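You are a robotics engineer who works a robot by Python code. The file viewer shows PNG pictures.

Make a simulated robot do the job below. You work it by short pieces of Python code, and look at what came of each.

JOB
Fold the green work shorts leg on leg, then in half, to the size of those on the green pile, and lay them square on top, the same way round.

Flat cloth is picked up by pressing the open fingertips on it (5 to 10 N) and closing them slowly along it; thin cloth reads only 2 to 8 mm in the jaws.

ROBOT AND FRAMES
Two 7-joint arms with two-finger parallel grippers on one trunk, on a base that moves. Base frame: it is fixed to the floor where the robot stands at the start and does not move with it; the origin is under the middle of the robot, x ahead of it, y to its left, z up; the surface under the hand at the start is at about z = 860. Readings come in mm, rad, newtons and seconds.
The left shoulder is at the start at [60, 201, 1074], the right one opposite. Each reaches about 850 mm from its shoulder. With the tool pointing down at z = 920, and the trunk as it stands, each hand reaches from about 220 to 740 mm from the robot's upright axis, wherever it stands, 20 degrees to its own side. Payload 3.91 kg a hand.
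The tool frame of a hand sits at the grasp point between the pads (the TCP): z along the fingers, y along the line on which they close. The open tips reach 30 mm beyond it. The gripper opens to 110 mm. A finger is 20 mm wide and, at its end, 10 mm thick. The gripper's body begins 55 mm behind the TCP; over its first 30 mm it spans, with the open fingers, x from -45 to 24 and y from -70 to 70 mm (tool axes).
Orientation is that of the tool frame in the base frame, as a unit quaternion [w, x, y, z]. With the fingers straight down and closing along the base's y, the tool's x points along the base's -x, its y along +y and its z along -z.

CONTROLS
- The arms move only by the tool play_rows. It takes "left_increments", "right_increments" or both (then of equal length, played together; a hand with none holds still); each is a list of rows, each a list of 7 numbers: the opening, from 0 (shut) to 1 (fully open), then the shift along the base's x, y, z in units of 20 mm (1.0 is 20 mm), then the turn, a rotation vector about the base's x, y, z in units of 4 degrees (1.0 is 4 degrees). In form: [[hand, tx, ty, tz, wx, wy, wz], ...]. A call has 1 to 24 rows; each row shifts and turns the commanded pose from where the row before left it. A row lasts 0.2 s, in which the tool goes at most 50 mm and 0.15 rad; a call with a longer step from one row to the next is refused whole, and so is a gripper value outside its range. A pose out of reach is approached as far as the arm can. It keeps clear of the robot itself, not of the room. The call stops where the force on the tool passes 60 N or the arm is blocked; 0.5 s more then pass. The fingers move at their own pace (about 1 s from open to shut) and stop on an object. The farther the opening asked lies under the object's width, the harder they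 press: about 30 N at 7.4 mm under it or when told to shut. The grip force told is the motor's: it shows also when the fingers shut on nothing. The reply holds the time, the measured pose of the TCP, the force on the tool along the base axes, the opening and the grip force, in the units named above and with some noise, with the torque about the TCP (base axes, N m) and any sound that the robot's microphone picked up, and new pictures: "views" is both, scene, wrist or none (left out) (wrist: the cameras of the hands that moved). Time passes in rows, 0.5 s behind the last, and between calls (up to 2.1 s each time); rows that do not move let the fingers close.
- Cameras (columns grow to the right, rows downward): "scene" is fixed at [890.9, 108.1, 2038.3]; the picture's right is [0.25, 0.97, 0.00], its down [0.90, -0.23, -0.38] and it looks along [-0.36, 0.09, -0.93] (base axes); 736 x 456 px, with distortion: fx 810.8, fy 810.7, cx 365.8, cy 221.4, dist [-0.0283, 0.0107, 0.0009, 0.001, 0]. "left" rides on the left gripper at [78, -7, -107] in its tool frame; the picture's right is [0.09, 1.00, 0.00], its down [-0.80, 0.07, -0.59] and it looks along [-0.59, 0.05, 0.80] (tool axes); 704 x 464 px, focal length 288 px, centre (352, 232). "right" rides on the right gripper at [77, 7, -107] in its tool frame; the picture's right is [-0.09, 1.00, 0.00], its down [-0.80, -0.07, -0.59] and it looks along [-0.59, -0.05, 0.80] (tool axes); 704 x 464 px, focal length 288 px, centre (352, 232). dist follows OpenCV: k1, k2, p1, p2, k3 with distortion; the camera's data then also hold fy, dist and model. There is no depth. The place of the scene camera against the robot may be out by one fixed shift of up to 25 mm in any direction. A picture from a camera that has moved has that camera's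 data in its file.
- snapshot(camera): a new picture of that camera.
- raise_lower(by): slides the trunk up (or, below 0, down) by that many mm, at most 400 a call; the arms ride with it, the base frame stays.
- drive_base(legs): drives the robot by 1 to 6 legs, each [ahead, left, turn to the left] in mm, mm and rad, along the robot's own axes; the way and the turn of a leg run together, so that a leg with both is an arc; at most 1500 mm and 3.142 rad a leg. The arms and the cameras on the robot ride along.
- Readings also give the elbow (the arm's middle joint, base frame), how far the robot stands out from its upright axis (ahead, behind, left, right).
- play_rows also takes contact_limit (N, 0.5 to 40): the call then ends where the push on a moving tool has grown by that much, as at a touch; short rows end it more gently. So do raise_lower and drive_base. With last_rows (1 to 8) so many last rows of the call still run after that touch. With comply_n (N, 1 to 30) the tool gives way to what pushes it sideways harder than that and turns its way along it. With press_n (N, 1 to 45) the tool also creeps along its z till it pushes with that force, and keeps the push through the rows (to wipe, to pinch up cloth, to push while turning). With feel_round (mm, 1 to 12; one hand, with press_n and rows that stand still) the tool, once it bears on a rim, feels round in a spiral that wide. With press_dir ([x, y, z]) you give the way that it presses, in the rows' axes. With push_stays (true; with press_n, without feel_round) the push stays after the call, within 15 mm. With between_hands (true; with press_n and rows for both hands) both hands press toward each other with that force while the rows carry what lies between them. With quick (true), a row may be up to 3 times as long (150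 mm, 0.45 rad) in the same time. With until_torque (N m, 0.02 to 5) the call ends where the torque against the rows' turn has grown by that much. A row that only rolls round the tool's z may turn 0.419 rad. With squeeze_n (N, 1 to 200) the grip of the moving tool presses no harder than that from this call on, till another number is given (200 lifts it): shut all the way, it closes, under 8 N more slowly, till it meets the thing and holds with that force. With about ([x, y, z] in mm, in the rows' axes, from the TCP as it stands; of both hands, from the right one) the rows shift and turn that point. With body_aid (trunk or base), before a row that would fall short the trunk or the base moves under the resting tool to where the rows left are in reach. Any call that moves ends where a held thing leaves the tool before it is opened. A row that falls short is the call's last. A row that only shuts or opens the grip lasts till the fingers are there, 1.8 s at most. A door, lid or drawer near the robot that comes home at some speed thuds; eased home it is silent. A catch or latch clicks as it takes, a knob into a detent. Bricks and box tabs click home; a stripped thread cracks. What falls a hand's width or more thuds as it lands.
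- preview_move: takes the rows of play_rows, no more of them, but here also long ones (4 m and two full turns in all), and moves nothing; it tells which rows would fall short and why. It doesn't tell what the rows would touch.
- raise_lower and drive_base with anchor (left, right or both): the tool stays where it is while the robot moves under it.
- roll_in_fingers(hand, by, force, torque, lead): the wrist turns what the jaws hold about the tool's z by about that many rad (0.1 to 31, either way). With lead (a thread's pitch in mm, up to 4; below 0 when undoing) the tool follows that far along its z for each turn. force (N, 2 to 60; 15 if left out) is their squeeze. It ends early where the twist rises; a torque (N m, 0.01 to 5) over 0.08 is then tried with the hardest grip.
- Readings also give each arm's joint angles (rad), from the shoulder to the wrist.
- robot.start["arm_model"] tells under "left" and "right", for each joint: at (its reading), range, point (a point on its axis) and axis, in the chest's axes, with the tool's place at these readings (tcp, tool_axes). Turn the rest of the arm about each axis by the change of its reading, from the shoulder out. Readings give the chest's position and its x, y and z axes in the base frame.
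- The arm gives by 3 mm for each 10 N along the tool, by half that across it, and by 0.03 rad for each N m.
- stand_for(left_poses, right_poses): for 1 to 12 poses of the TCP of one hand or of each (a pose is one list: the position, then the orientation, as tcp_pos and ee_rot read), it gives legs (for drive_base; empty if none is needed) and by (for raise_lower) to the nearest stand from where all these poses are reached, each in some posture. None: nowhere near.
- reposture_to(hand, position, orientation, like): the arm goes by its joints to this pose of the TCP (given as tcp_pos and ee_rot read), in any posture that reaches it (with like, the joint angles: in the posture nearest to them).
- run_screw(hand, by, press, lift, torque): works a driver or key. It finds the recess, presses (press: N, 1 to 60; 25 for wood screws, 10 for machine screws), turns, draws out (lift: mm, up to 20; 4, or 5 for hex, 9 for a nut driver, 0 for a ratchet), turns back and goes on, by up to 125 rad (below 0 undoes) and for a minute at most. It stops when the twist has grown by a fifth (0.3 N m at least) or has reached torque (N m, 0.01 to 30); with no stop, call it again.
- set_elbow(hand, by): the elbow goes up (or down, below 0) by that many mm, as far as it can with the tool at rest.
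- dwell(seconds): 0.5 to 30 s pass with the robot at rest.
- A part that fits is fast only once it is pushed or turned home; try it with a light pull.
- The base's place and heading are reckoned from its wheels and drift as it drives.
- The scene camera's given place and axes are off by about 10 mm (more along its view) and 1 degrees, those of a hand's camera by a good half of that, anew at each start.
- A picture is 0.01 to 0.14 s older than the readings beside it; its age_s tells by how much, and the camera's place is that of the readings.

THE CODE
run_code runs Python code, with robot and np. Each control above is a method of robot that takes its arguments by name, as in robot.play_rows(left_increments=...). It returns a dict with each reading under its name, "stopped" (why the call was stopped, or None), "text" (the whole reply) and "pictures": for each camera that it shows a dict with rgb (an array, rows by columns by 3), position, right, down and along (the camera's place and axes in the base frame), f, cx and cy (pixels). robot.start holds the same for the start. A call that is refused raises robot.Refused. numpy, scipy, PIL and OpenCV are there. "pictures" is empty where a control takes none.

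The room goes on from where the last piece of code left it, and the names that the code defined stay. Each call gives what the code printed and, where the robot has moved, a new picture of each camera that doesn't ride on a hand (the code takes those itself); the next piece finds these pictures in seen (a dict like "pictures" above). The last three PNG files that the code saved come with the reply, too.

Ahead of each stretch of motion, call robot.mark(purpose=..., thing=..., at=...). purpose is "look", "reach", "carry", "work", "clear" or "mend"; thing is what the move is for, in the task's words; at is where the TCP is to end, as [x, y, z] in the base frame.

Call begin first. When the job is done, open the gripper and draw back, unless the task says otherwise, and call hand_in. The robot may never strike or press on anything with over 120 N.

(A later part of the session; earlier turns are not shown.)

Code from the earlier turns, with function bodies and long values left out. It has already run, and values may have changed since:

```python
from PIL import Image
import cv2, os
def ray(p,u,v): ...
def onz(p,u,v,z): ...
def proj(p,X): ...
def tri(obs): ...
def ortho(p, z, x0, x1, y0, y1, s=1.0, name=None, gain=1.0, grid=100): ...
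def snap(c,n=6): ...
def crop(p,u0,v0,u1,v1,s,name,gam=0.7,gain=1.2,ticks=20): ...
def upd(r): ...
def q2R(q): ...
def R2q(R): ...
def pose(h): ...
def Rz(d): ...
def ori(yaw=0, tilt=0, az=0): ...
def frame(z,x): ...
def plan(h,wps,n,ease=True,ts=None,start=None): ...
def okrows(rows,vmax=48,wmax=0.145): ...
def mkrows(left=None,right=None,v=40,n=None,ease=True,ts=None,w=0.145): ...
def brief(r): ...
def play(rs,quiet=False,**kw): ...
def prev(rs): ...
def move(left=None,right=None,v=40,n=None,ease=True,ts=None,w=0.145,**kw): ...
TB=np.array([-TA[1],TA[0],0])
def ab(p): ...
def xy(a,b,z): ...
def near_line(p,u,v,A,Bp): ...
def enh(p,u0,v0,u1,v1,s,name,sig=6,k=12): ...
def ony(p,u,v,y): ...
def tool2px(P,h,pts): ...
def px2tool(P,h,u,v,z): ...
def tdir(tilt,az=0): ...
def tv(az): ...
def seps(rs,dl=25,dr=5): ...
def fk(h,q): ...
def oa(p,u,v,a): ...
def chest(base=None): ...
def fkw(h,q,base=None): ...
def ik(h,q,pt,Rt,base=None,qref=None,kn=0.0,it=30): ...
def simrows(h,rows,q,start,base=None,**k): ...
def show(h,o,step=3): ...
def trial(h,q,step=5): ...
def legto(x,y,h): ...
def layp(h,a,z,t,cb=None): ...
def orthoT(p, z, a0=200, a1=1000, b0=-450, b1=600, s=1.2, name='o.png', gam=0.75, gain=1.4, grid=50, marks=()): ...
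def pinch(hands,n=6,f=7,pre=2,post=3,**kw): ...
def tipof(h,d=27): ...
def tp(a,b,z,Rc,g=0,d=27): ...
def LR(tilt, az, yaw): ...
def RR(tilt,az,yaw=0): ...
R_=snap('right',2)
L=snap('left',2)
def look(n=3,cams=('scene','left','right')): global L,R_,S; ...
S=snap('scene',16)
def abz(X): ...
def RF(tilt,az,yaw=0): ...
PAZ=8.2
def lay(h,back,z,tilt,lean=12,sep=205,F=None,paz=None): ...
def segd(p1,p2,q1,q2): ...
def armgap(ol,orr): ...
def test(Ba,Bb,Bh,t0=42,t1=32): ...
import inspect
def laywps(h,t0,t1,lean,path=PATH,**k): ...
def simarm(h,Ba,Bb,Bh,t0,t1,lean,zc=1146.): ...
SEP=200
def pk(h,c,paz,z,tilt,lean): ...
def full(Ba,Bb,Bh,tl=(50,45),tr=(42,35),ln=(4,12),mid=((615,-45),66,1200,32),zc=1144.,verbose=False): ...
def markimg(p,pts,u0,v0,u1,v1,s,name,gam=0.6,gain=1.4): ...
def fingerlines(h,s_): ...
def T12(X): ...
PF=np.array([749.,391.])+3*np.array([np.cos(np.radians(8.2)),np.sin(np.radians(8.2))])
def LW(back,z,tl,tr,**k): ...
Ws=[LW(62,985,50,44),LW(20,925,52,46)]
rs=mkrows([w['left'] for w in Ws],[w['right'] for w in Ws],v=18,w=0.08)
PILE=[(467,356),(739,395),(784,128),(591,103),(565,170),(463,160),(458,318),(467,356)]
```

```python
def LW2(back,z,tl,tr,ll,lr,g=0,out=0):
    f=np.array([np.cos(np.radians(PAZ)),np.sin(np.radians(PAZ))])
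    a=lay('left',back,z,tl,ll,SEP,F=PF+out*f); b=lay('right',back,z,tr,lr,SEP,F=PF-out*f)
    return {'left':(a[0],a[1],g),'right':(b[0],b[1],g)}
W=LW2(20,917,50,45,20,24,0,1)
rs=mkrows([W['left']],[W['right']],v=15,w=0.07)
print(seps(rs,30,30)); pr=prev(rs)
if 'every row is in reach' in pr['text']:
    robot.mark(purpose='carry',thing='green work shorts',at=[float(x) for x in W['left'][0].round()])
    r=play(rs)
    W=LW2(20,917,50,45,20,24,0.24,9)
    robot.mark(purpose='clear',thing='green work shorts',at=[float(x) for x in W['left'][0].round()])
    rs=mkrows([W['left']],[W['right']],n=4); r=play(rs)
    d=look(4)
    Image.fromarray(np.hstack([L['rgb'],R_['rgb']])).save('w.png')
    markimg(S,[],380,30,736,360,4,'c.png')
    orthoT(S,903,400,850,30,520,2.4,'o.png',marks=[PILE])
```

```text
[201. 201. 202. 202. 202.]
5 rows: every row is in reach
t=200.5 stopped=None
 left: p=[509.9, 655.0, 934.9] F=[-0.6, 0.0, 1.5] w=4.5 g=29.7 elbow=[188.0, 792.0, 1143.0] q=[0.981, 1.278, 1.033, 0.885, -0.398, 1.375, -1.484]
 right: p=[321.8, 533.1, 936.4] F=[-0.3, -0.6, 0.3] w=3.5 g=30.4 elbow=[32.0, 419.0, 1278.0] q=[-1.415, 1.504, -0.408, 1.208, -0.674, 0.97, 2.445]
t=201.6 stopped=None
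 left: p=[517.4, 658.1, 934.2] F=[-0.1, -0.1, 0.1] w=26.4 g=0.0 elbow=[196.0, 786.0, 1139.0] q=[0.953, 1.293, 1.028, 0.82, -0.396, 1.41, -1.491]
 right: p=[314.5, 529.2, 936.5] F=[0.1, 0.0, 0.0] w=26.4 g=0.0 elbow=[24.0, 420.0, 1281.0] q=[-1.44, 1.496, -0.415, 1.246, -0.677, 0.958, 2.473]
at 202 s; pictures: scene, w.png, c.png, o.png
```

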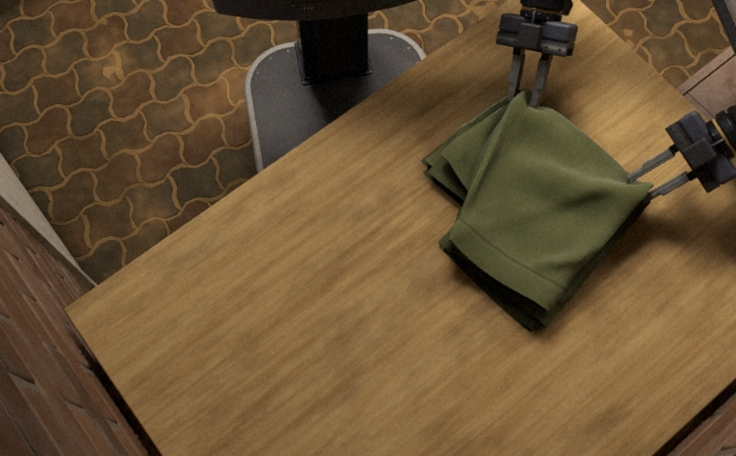

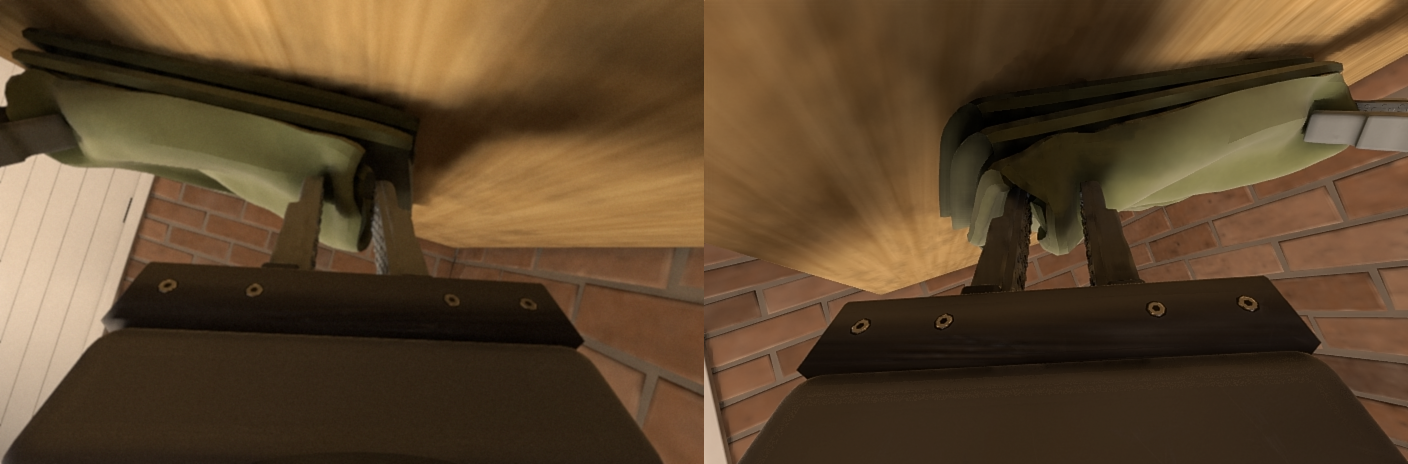

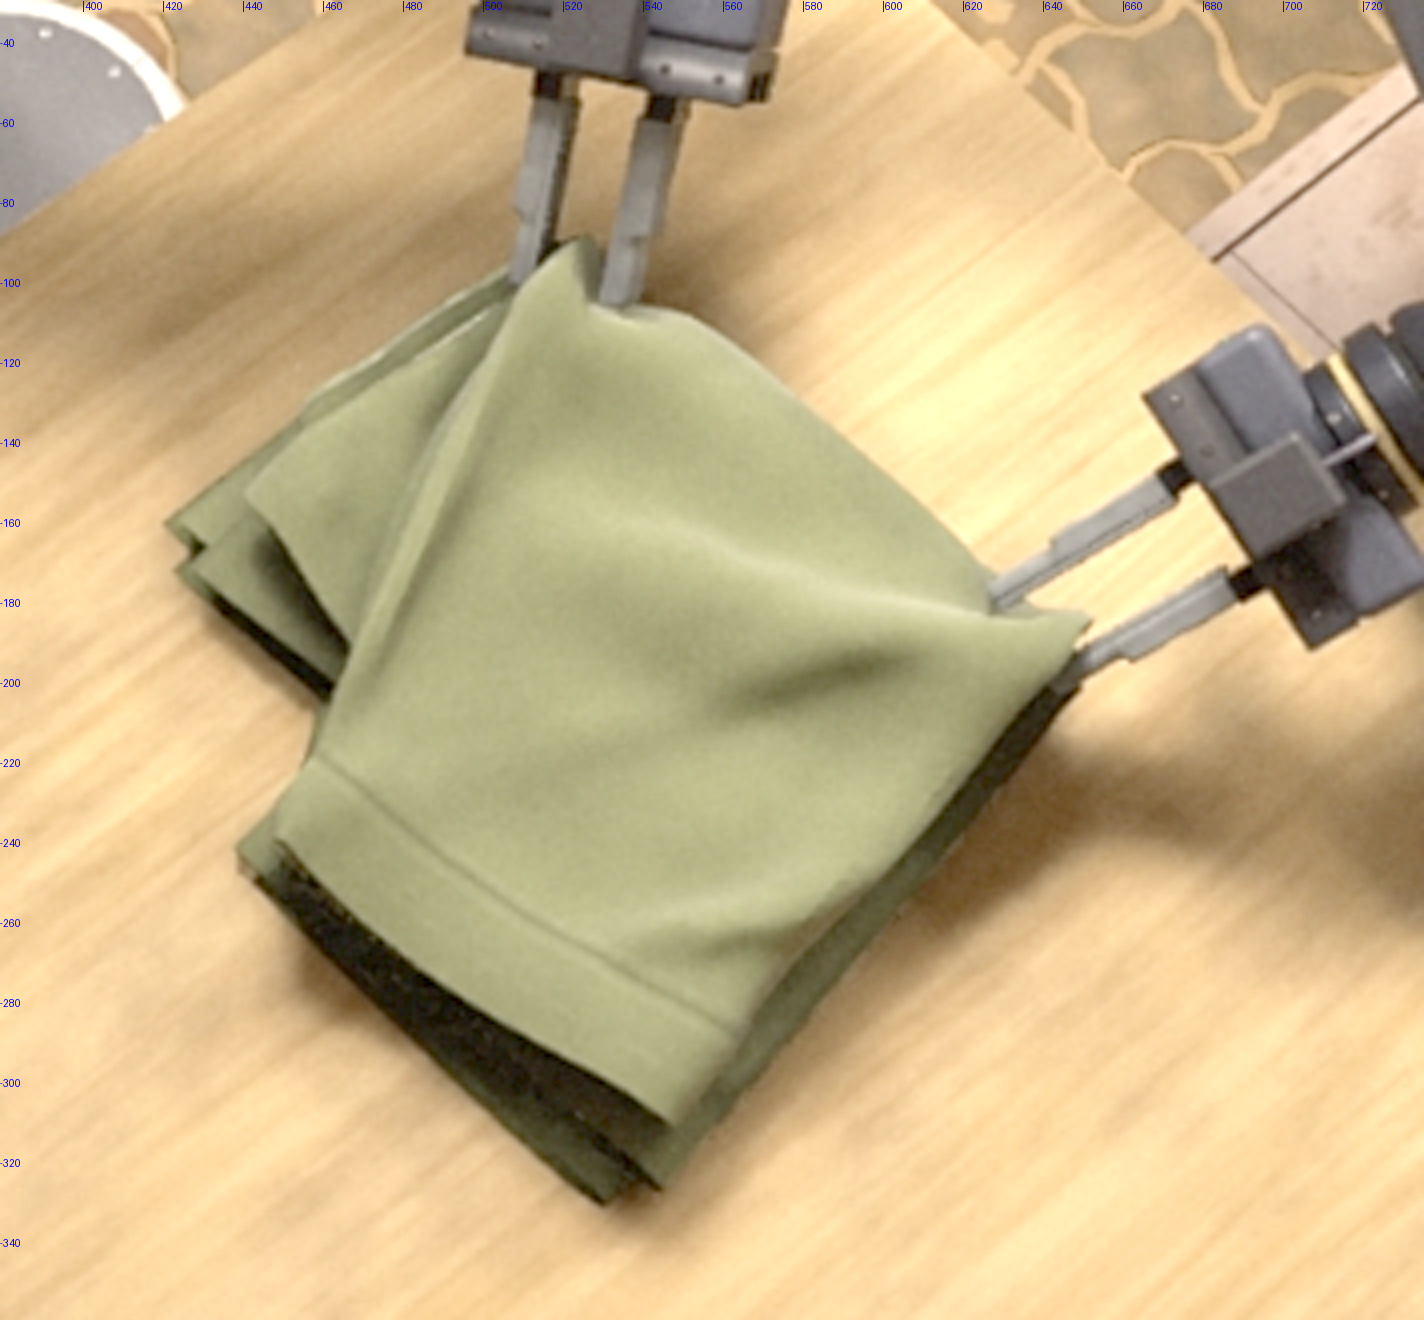

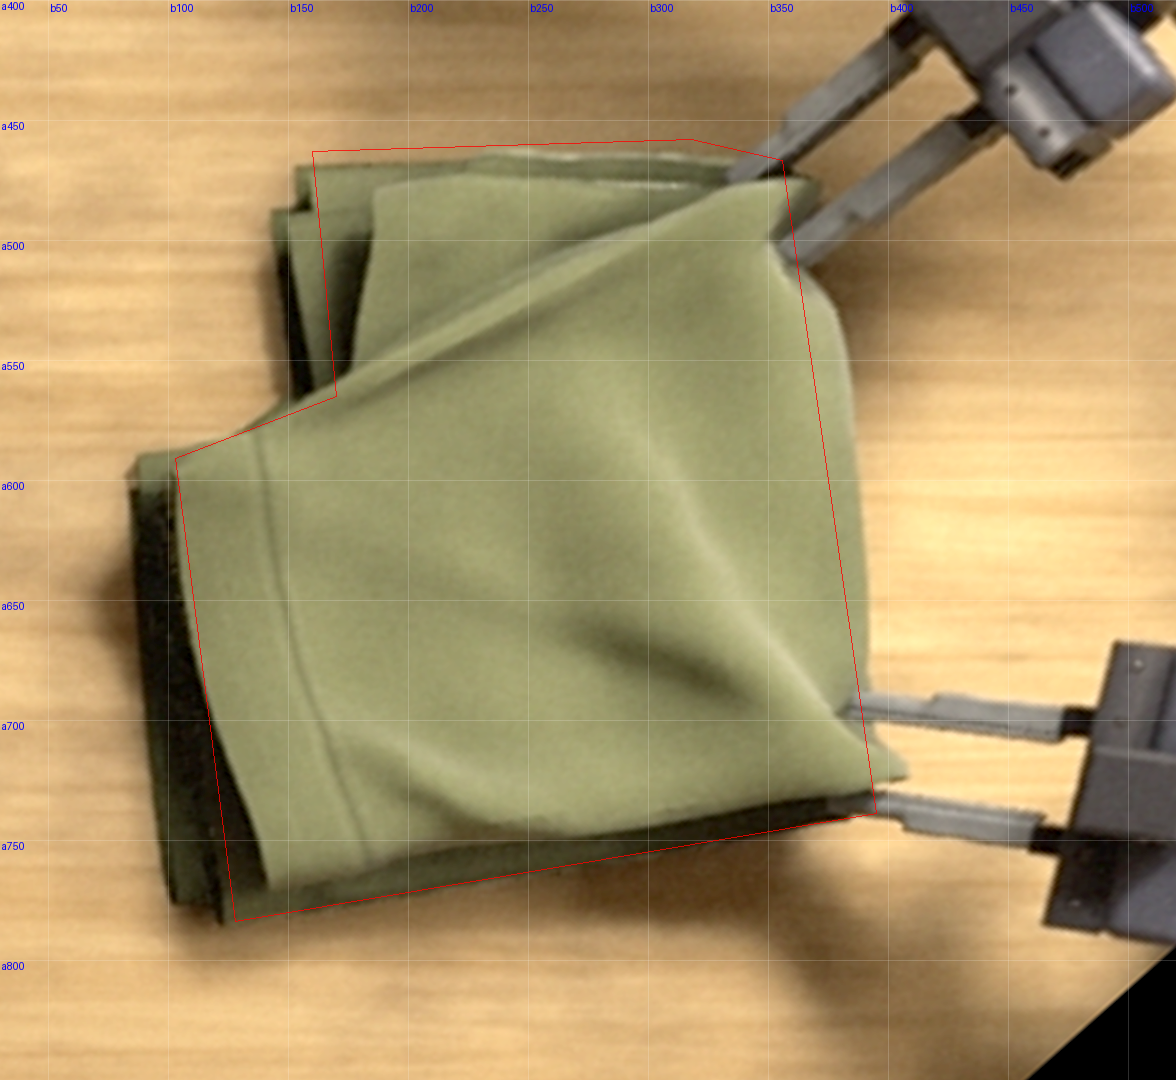

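```python
Wa=LW2(22,914,48,45,12,24,0.24,42)
Wb=LW2(-20,965,35,35,4,18,0.24,55)
rs=mkrows([Wa['left'],Wb['left']],[Wa['right'],Wb['right']],v=14,w=0.07,ts=[0.55,1.0])
pr=prev(rs)
if 'every row is in reach' in pr['text']:
    robot.mark(purpose='clear',thing='green work shorts',at=[float(x) for x in Wb['left'][0].round()])
    r=play(rs)
    d=look(4)
    Image.fromarray(np.hstack([L['rgb'],R_['rgb']])).save('w.png')
    markimg(S,[],380,30,736,360,4,'c.png')
    orthoT(S,903,400,850,30,520,2.4,'o.png',marks=[PILE])
```

```text
14 rows: every row is in reach
t=204.8 stopped=None
 left: p=[528.8, 708.9, 990.3] F=[0.0, -0.3, 0.4] w=26.4 g=0.0 elbow=[171.0, 793.0, 1218.0] q=[0.981, 1.049, 0.99, 0.993, -0.56, 1.206, -1.276]
 right: p=[258.2, 535.8, 988.5] F=[-0.2, -0.3, -0.3] w=26.4 g=0.1 elbow=[33.0, 378.0, 1346.0] q=[-1.393, 1.271, -0.216, 1.339, -0.66, 1.066, 2.482]
at 205 s; pictures: scene, w.png, c.png, o.png
```

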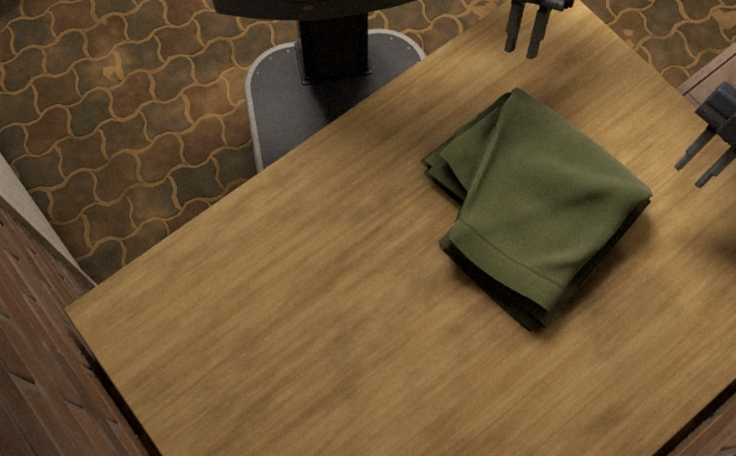

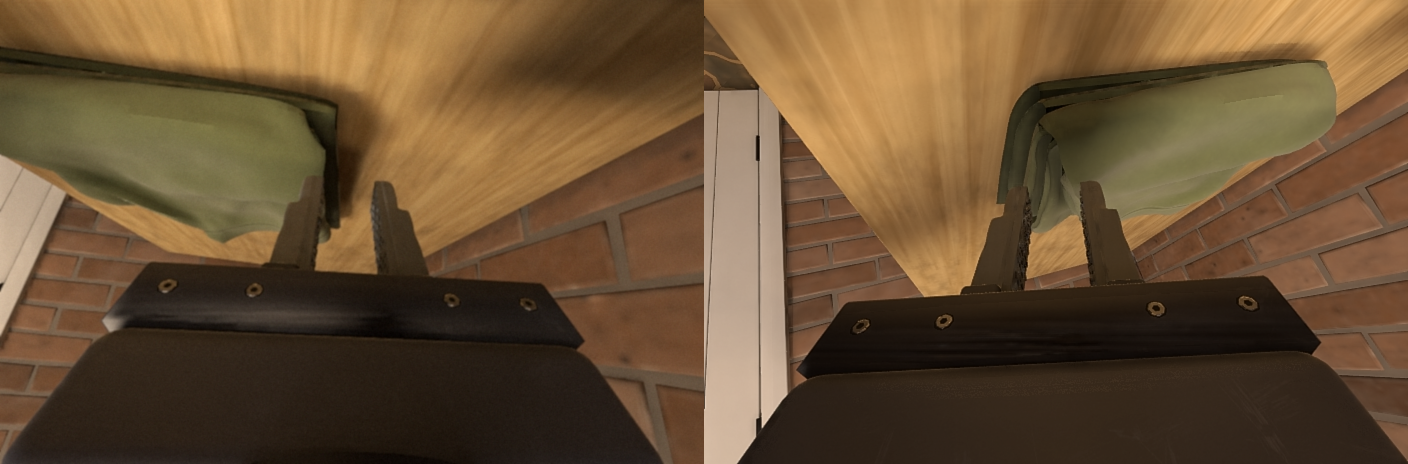

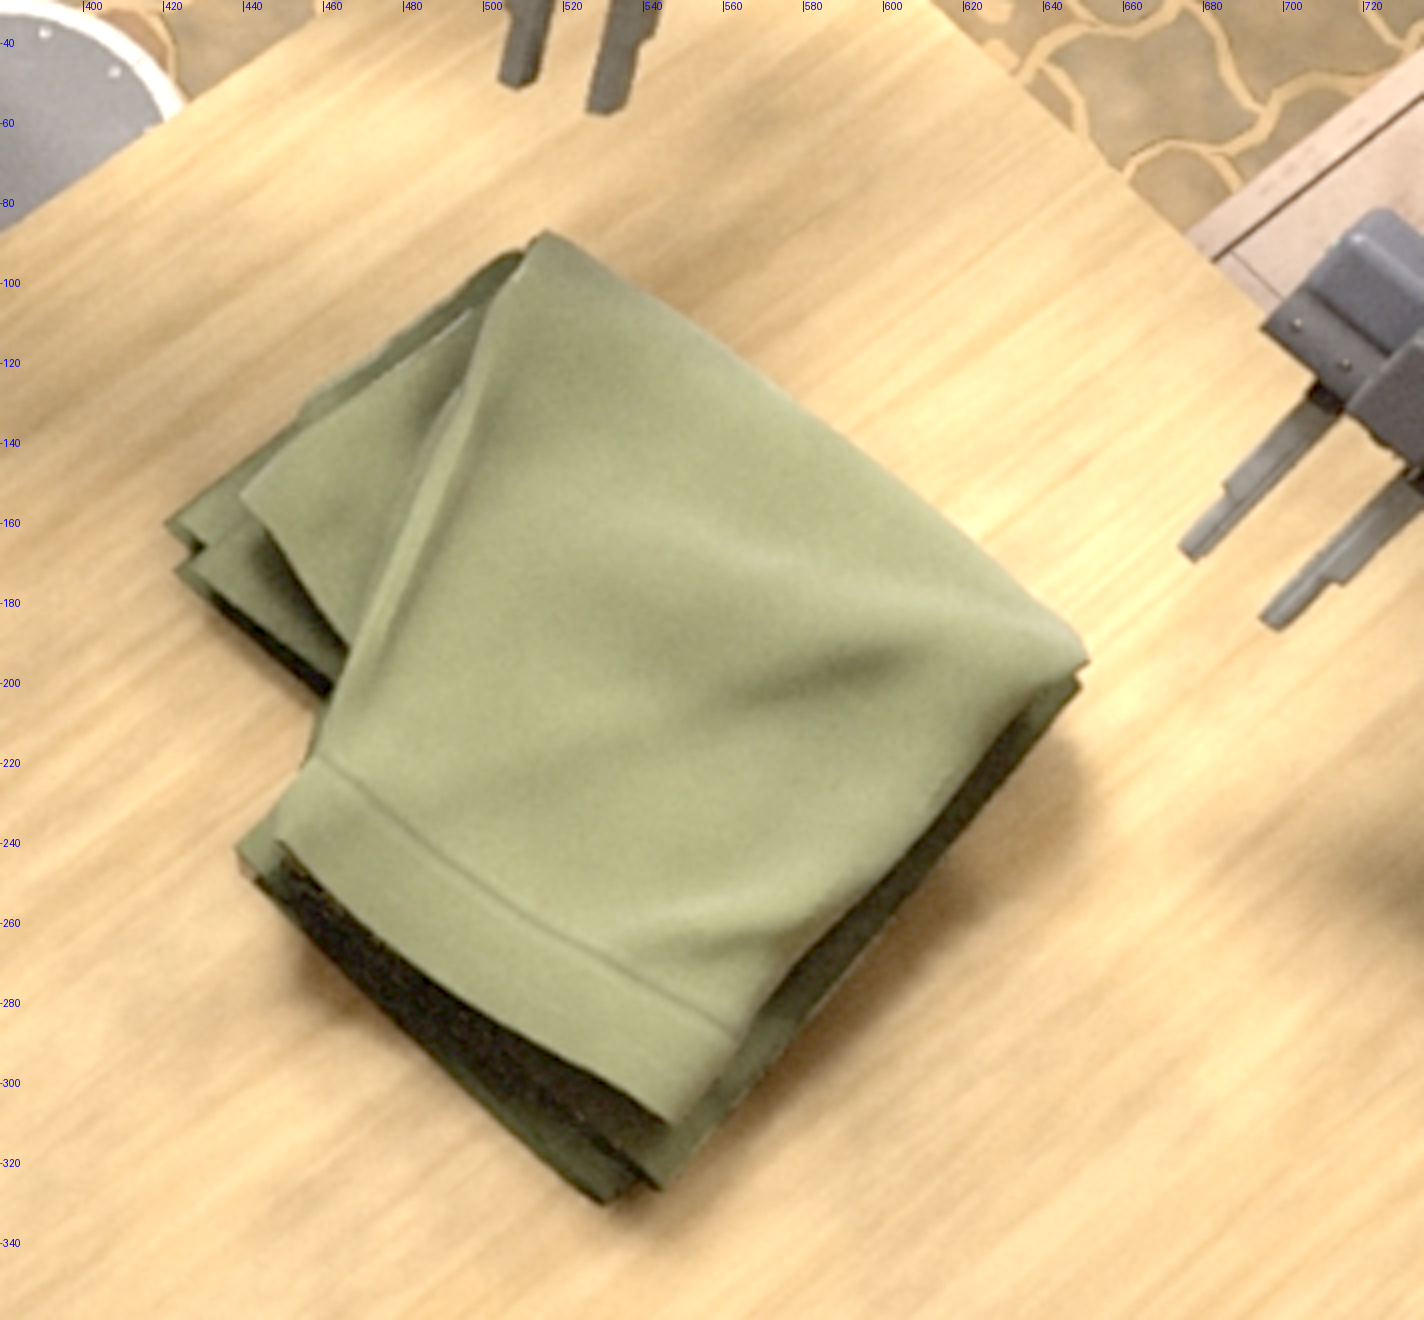

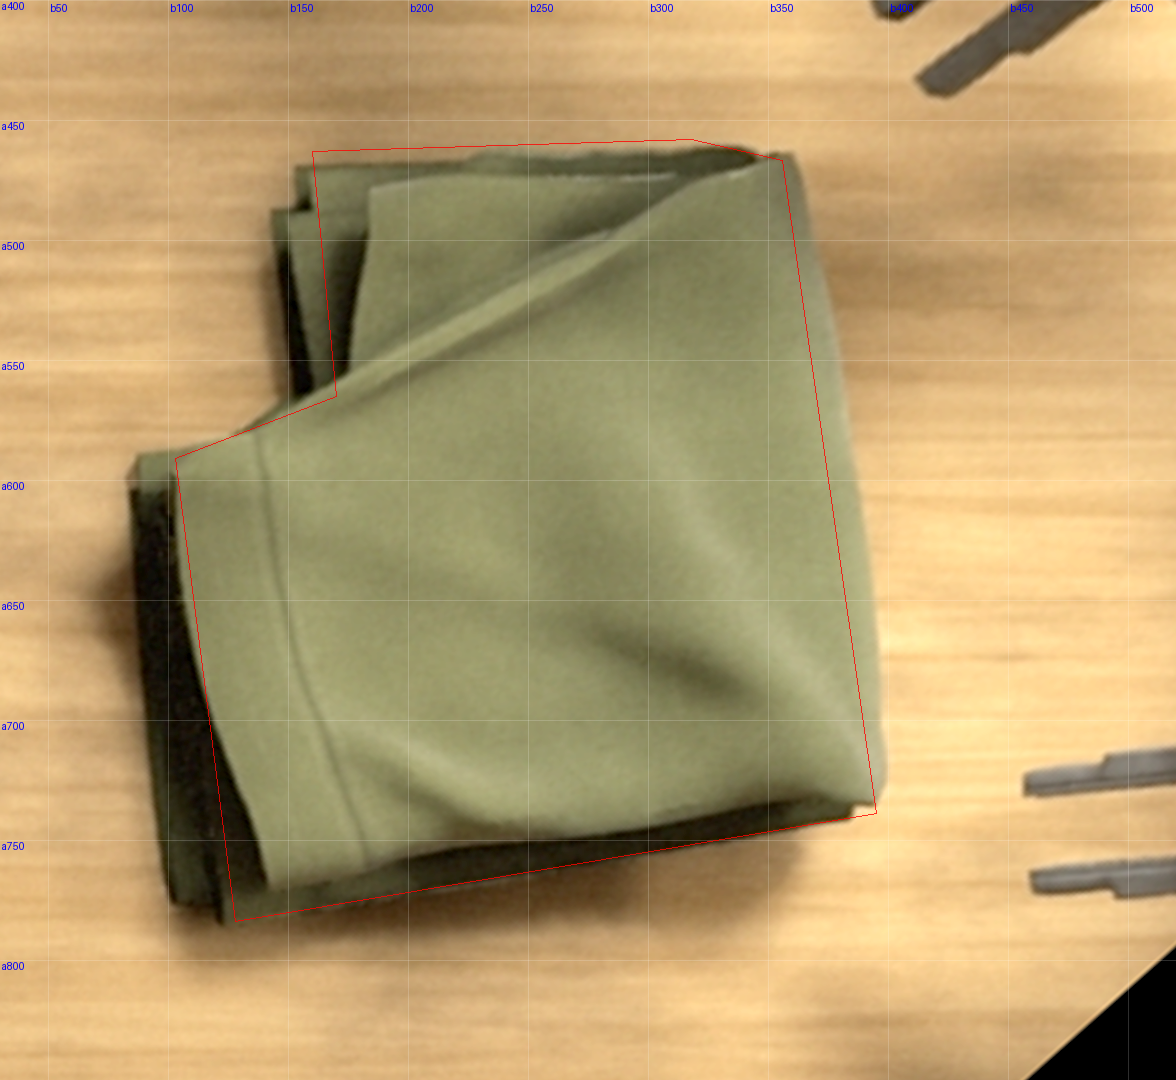

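```python
d=look(8)
def flip(I): return I.transpose(Image.ROTATE_180)
a=markimg(L,[],0,30,400,270,3,None,gam=0.7,gain=1.6); a.save('c1.png')
b=markimg(R_,[],270,40,670,260,3,None,gam=0.7,gain=1.6); b.save('c2.png')
def ray(p,u,v):
    X=onz(p,u,v,800); o=np.array(p['position'],float); dd=X-o; return o,dd/np.linalg.norm(dd)
for nm,p in(('L',L),('R',R_)): print(nm,abz(np.array(p['position'])))
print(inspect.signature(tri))
```

```text
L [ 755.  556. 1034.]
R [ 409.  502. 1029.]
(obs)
at 205 s; pictures: c1.png, c2.png
```

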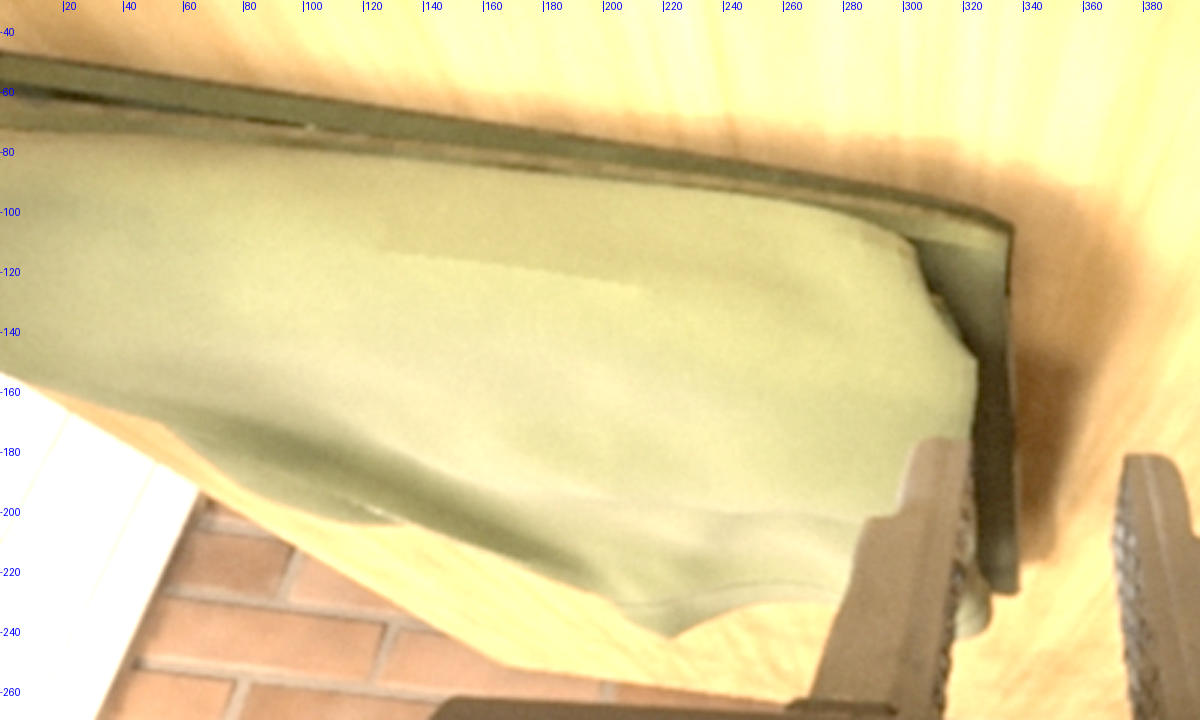

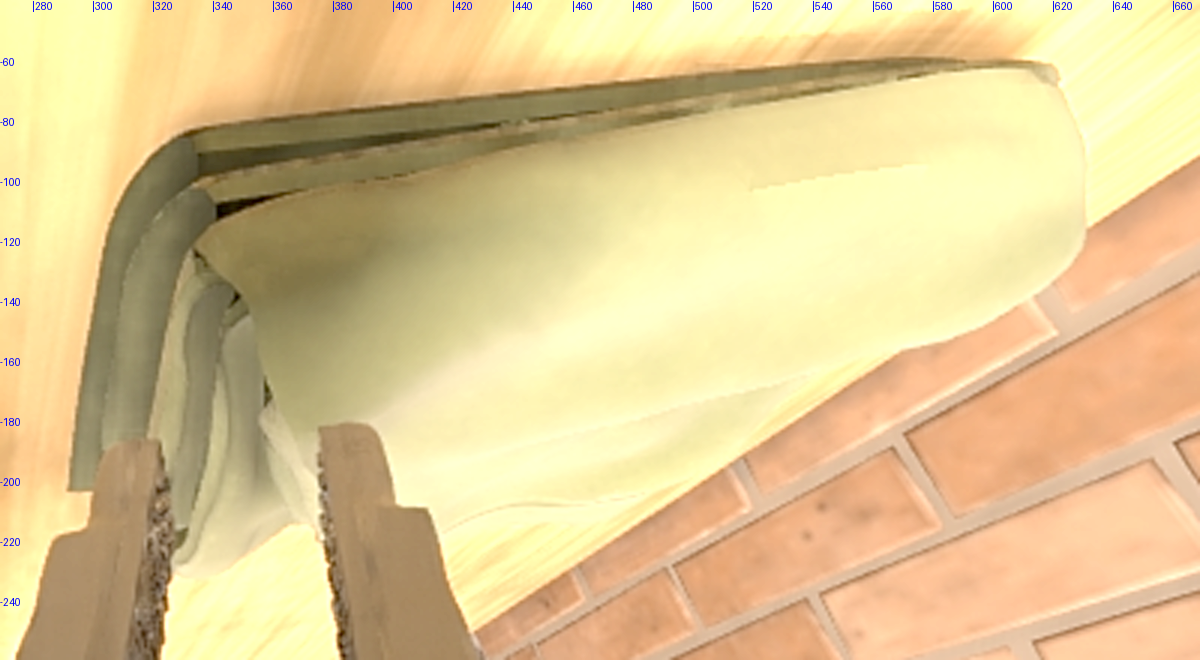

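```python
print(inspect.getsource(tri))
def T2(o):
    A=np.zeros((3,3));B=np.zeros(3);rs_=[]
    for p,u,v in o:
        c,dd=ray(p,u,v); M=np.eye(3)-np.outer(dd,dd); A+=M;B+=M@c; rs_.append((M,c))
    X=np.linalg.solve(A,B); return abz(X),[round(float(np.linalg.norm(M@(X-c))),1) for M,c in rs_]
du,dv=6,6
for nm,o in [('pile F',[(S,649+du,201+dv),(L,336,108)]),('pile waist far',[(S,545+du,327+dv),(L,338,227)]),('our waist far',[(S,547+du,311+dv),(L,327,238)]),
  ('our waist near',[(S,449+du,240+dv),(L,222,242)]),('our fold far',[(S,651+du,195+dv),(L,324,149)]),('our fold near',[(S,516+du,87+dv),(R_,334,121)]),
  ('our hem near',[(S,440+du,153+dv),(R_,328,230)]),('pile hem low',[(S,420+du,160+dv),(R_,292,203)])]:
    print(nm,T2(o))
# heights of the skyline seen by the right hand camera, where its rays pass over given b
for uv in [(630,118),(600,147),(570,156),(520,167),(470,178)]:
    c,dd=ray(R_,*uv); out=[]
    for b in (380,350,320,290):
        t=(b-c@TB)/(dd@TB); out.append(abz(c+t*dd).tolist())
    print(uv,out)
```

```text
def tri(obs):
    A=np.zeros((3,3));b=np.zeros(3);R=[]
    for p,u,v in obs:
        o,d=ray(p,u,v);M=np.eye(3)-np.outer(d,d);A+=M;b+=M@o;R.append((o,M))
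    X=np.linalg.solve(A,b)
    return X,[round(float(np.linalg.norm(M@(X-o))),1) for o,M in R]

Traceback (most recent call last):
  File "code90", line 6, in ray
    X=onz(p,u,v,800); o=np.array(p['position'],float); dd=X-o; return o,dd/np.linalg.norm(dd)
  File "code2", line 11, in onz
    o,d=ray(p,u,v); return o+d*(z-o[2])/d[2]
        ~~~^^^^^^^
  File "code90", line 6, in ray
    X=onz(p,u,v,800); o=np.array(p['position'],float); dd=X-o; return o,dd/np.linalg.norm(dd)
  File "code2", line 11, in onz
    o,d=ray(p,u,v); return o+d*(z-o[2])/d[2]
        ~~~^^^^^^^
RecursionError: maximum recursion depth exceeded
at 205 s; pictures: none, as the robot has not moved
```

```python
def ray(p,u,v):
    fx=p.get('f',p.get('fx')); fy=p.get('fy',fx)
    K=np.array([[fx,0,p['cx']],[0,fy,p['cy']],[0,0,1.]]); dist=np.array(p.get('dist',[0]*5),float)
    x,y=cv2.undistortPoints(np.array([[[u,v]]],float),K,dist)[0,0]
    dd=np.array(p['along'],float)+x*np.array(p['right'],float)+y*np.array(p['down'],float)
    return np.array(p['position'],float),dd/np.linalg.norm(dd)
print(proj(S,onz(S,600,200,900)),proj(L,onz(L,100,100,900)))
du,dv=6,6
for nm,o in [('pile F',[(S,649+du,201+dv),(L,336,108)]),('pile waist far',[(S,545+du,327+dv),(L,338,227)]),('our waist far',[(S,547+du,311+dv),(L,327,238)]),
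  ('our waist near',[(S,449+du,240+dv),(L,222,242)]),('our fold far',[(S,651+du,195+dv),(L,324,149)]),('our fold near',[(S,516+du,87+dv),(R_,334,121)]),
  ('our hem near',[(S,440+du,153+dv),(R_,328,230)]),('pile hem low',[(S,420+du,160+dv),(R_,292,203)])]:
    print(nm,T2(o))
for uv in [(630,118),(600,147),(570,156),(520,167),(470,178)]:
    c,dd=ray(R_,*uv); out=[]
    for b in (380,350,320,290):
        t=(b-c@TB)/(dd@TB); out.append(abz(c+t*dd).tolist())
    print(uv,out)
for uv in [(0,153),(50,170),(130,203),(200,227),(260,230)]:
    c,dd=ray(L,*uv); out=[]
    for b in (350,300,200,110):
        t=(b-c@TB)/(dd@TB); out.append(abz(c+t*dd).tolist())
    print('L',uv,out)
```

```text
[599.96781144 200.06875829] [100.03214545  99.99734169]
pile F (array([754., 391., 889.]), [2.5, 2.5])
pile waist far (array([792., 130., 883.]), [3.5, 3.5])
our waist far (array([778., 140., 906.]), [4.0, 4.0])
our waist near (array([615.,  95., 925.]), [0.4, 0.4])
our fold far (array([751., 384., 918.]), [1.8, 1.8])
our fold near (array([477., 359., 904.]), [1.3, 1.3])
our hem near (array([498., 182., 914.]), [2.1, 2.1])
pile hem low (array([469., 168., 863.]), [0.1, 0.1])
(630, 118) [[720.0, 380.0, 944.0], [796.0, 350.0, 923.0], [872.0, 320.0, 902.0], [948.0, 290.0, 881.0]]
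(600, 147) [[661.0, 380.0, 966.0], [723.0, 350.0, 950.0], [785.0, 320.0, 935.0], [847.0, 290.0, 919.0]]
(570, 156) [[626.0, 380.0, 969.0], [679.0, 350.0, 954.0], [732.0, 320.0, 939.0], [785.0, 290.0, 924.0]]
(520, 167) [[577.0, 380.0, 971.0], [618.0, 350.0, 956.0], [659.0, 320.0, 942.0], [700.0, 290.0, 927.0]]
(470, 178) [[536.0, 380.0, 972.0], [567.0, 350.0, 958.0], [598.0, 320.0, 944.0], [629.0, 290.0, 930.0]]
L (0, 153) [[538.0, 350.0, 946.0], [486.0, 300.0, 925.0], [380.0, 200.0, 882.0], [286.0, 110.0, 844.0]]
L (50, 170) [[571.0, 350.0, 952.0], [527.0, 300.0, 933.0], [437.0, 200.0, 893.0], [357.0, 110.0, 858.0]]
L (130, 203) [[627.0, 350.0, 967.0], [596.0, 300.0, 951.0], [533.0, 200.0, 919.0], [477.0, 110.0, 890.0]]
L (200, 227) [[676.0, 350.0, 977.0], [656.0, 300.0, 963.0], [617.0, 200.0, 935.0], [583.0, 110.0, 910.0]]
L (260, 230) [[716.0, 350.0, 972.0], [706.0, 300.0, 957.0], [687.0, 200.0, 928.0], [670.0, 110.0, 901.0]]
at 205 s; pictures: none, as the robot has not moved
```

```python
f_=np.array([np.cos(np.radians(PAZ)),np.sin(np.radians(PAZ))])
def PW(back,z,tilt=30,lean=5,g=0.4,dl=55,dr=222):
    a=lay('left',back,z,tilt,lean,0,F=PF-(dl-31)*f_); b=lay('right',back,z,tilt,lean,0,F=PF-(dr-31)*f_)
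    return {'left':(a[0],a[1],g),'right':(b[0],b[1],g)}
Wm=PW(15,978,32,7,0.35,dl=30,dr=245); Wa=PW(35,958); Wb=PW(35,908)
rs=mkrows([Wm['left'],Wa['left']],[Wm['right'],Wa['right']],v=22,w=0.08)
rs2={h:plan(h,[Wb[h]],6,ease=False,start=Wa[h][:2]) for h in rs}
for h in rs2:
    for x in rs2[h]: x[0]=0.4
pr=prev({h:rs[h]+rs2[h] for h in rs})
if 'every row is in reach' in pr['text']:
    robot.mark(purpose='work',thing='green work shorts',at=[float(x) for x in Wb['left'][0].round()])
    r=play(rs)
    r=play(rs2,contact_limit=6)
    for h in('left','right'): print(h,abz(tipof(h,30)))
    d=look(3)
    Image.fromarray(np.hstack([L['rgb'],R_['rgb']])).save('w.png')
    markimg(S,[],380,30,736,360,4,'c.png')
```

```text
12 rows: every row is in reach
t=206.5 stopped=None
 left: p=[493.9, 617.6, 984.3] F=[-0.3, -0.4, 0.3] w=42.4 g=0.1 elbow=[166.0, 781.0, 1263.0] q=[0.939, 0.915, 0.915, 1.37, -0.597, 0.983, -1.023]
 right: p=[348.6, 527.2, 983.9] F=[0.0, 0.1, 0.4] w=42.4 g=0.0 elbow=[122.0, 368.0, 1300.0] q=[-1.117, 1.4, -0.169, 0.941, -0.536, 1.293, 2.169]
t=208.9 stopped=None
 left: p=[494.7, 618.0, 935.7] F=[-0.4, -1.5, 3.5] w=42.4 g=0.1 elbow=[175.0, 787.0, 1232.0] q=[0.949, 1.012, 0.888, 1.361, -0.658, 0.915, -1.042]
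 right: p=[348.9, 526.9, 934.6] F=[0.6, -0.4, 1.3] w=42.4 g=0.1 elbow=[127.0, 380.0, 1274.0] q=[-1.107, 1.487, -0.18, 0.935, -0.538, 1.218, 2.208]
left [703. 348. 910.]
right [538. 325. 909.]
at 211 s; pictures: scene, w.png, c.png
```

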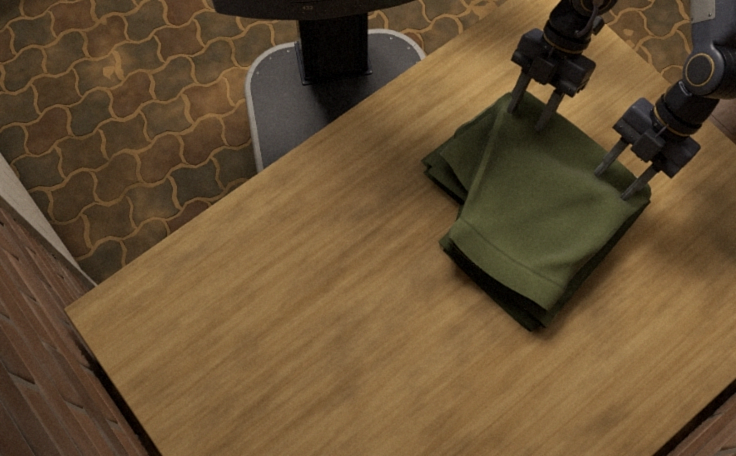

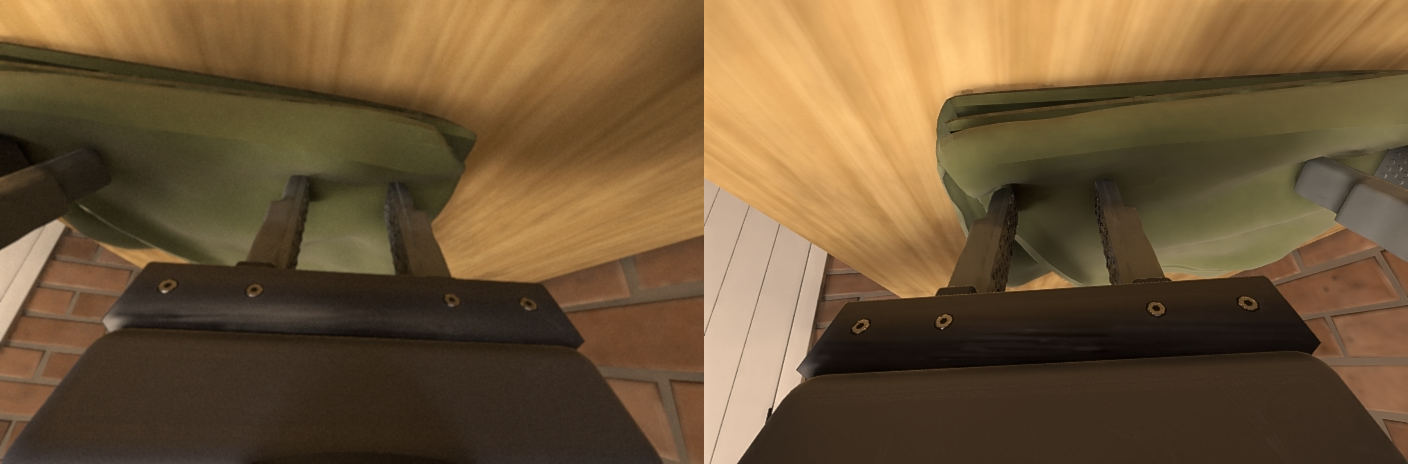

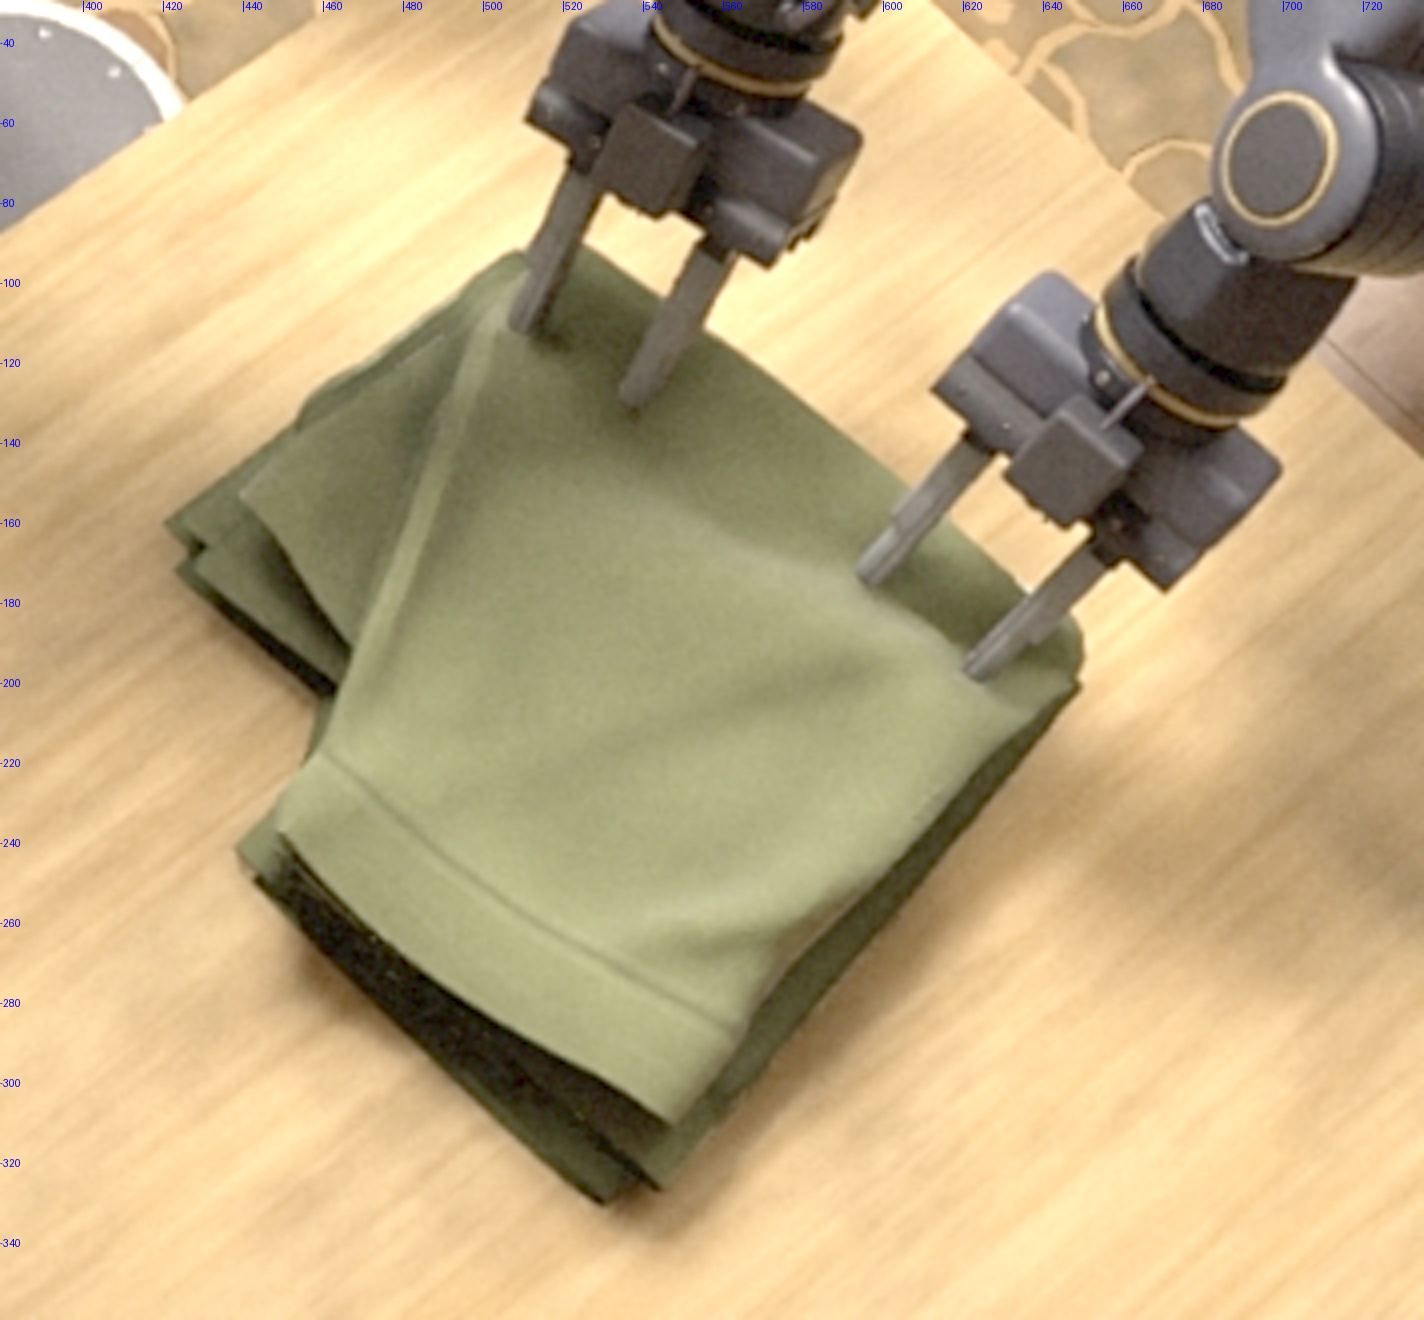

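```python
Wa=PW(28,955,30,5,0.4); Wb=PW(-35,1020,25,5,1.0,dl=25,dr=285)
rs=mkrows([Wa['left'],Wb['left']],[Wa['right'],Wb['right']],v=24,w=0.08,ts=[0.36,1.0])
pr=prev(rs)
if 'every row is in reach' in pr['text']:
    robot.mark(purpose='clear',thing='green work shorts',at=[float(x) for x in Wb['left'][0].round()])
    r=play(rs)
    d=look(6); d=look(6)
    Image.fromarray(np.hstack([L['rgb'],R_['rgb']])).save('w.png')
    markimg(S,[],380,30,736,360,4,'c.png')
    orthoT(S,910,400,850,30,520,2.4,'o.png',marks=[PILE])
```

```text
10 rows: every row is in reach
t=216.0 stopped=None
 left: p=[483.9, 692.3, 1044.5] F=[-0.2, -0.2, 0.0] w=110.1 g=0.0 elbow=[143.0, 782.0, 1291.0] q=[0.988, 0.817, 0.942, 1.215, -0.557, 1.223, -1.11]
 right: p=[258.6, 550.7, 1046.8] F=[0.0, -0.2, 0.0] w=109.8 g=0.1 elbow=[77.0, 351.0, 1357.0] q=[-1.241, 1.215, -0.093, 1.093, -0.463, 1.354, 2.265]
at 216 s; pictures: scene, w.png, c.png, o.png
```

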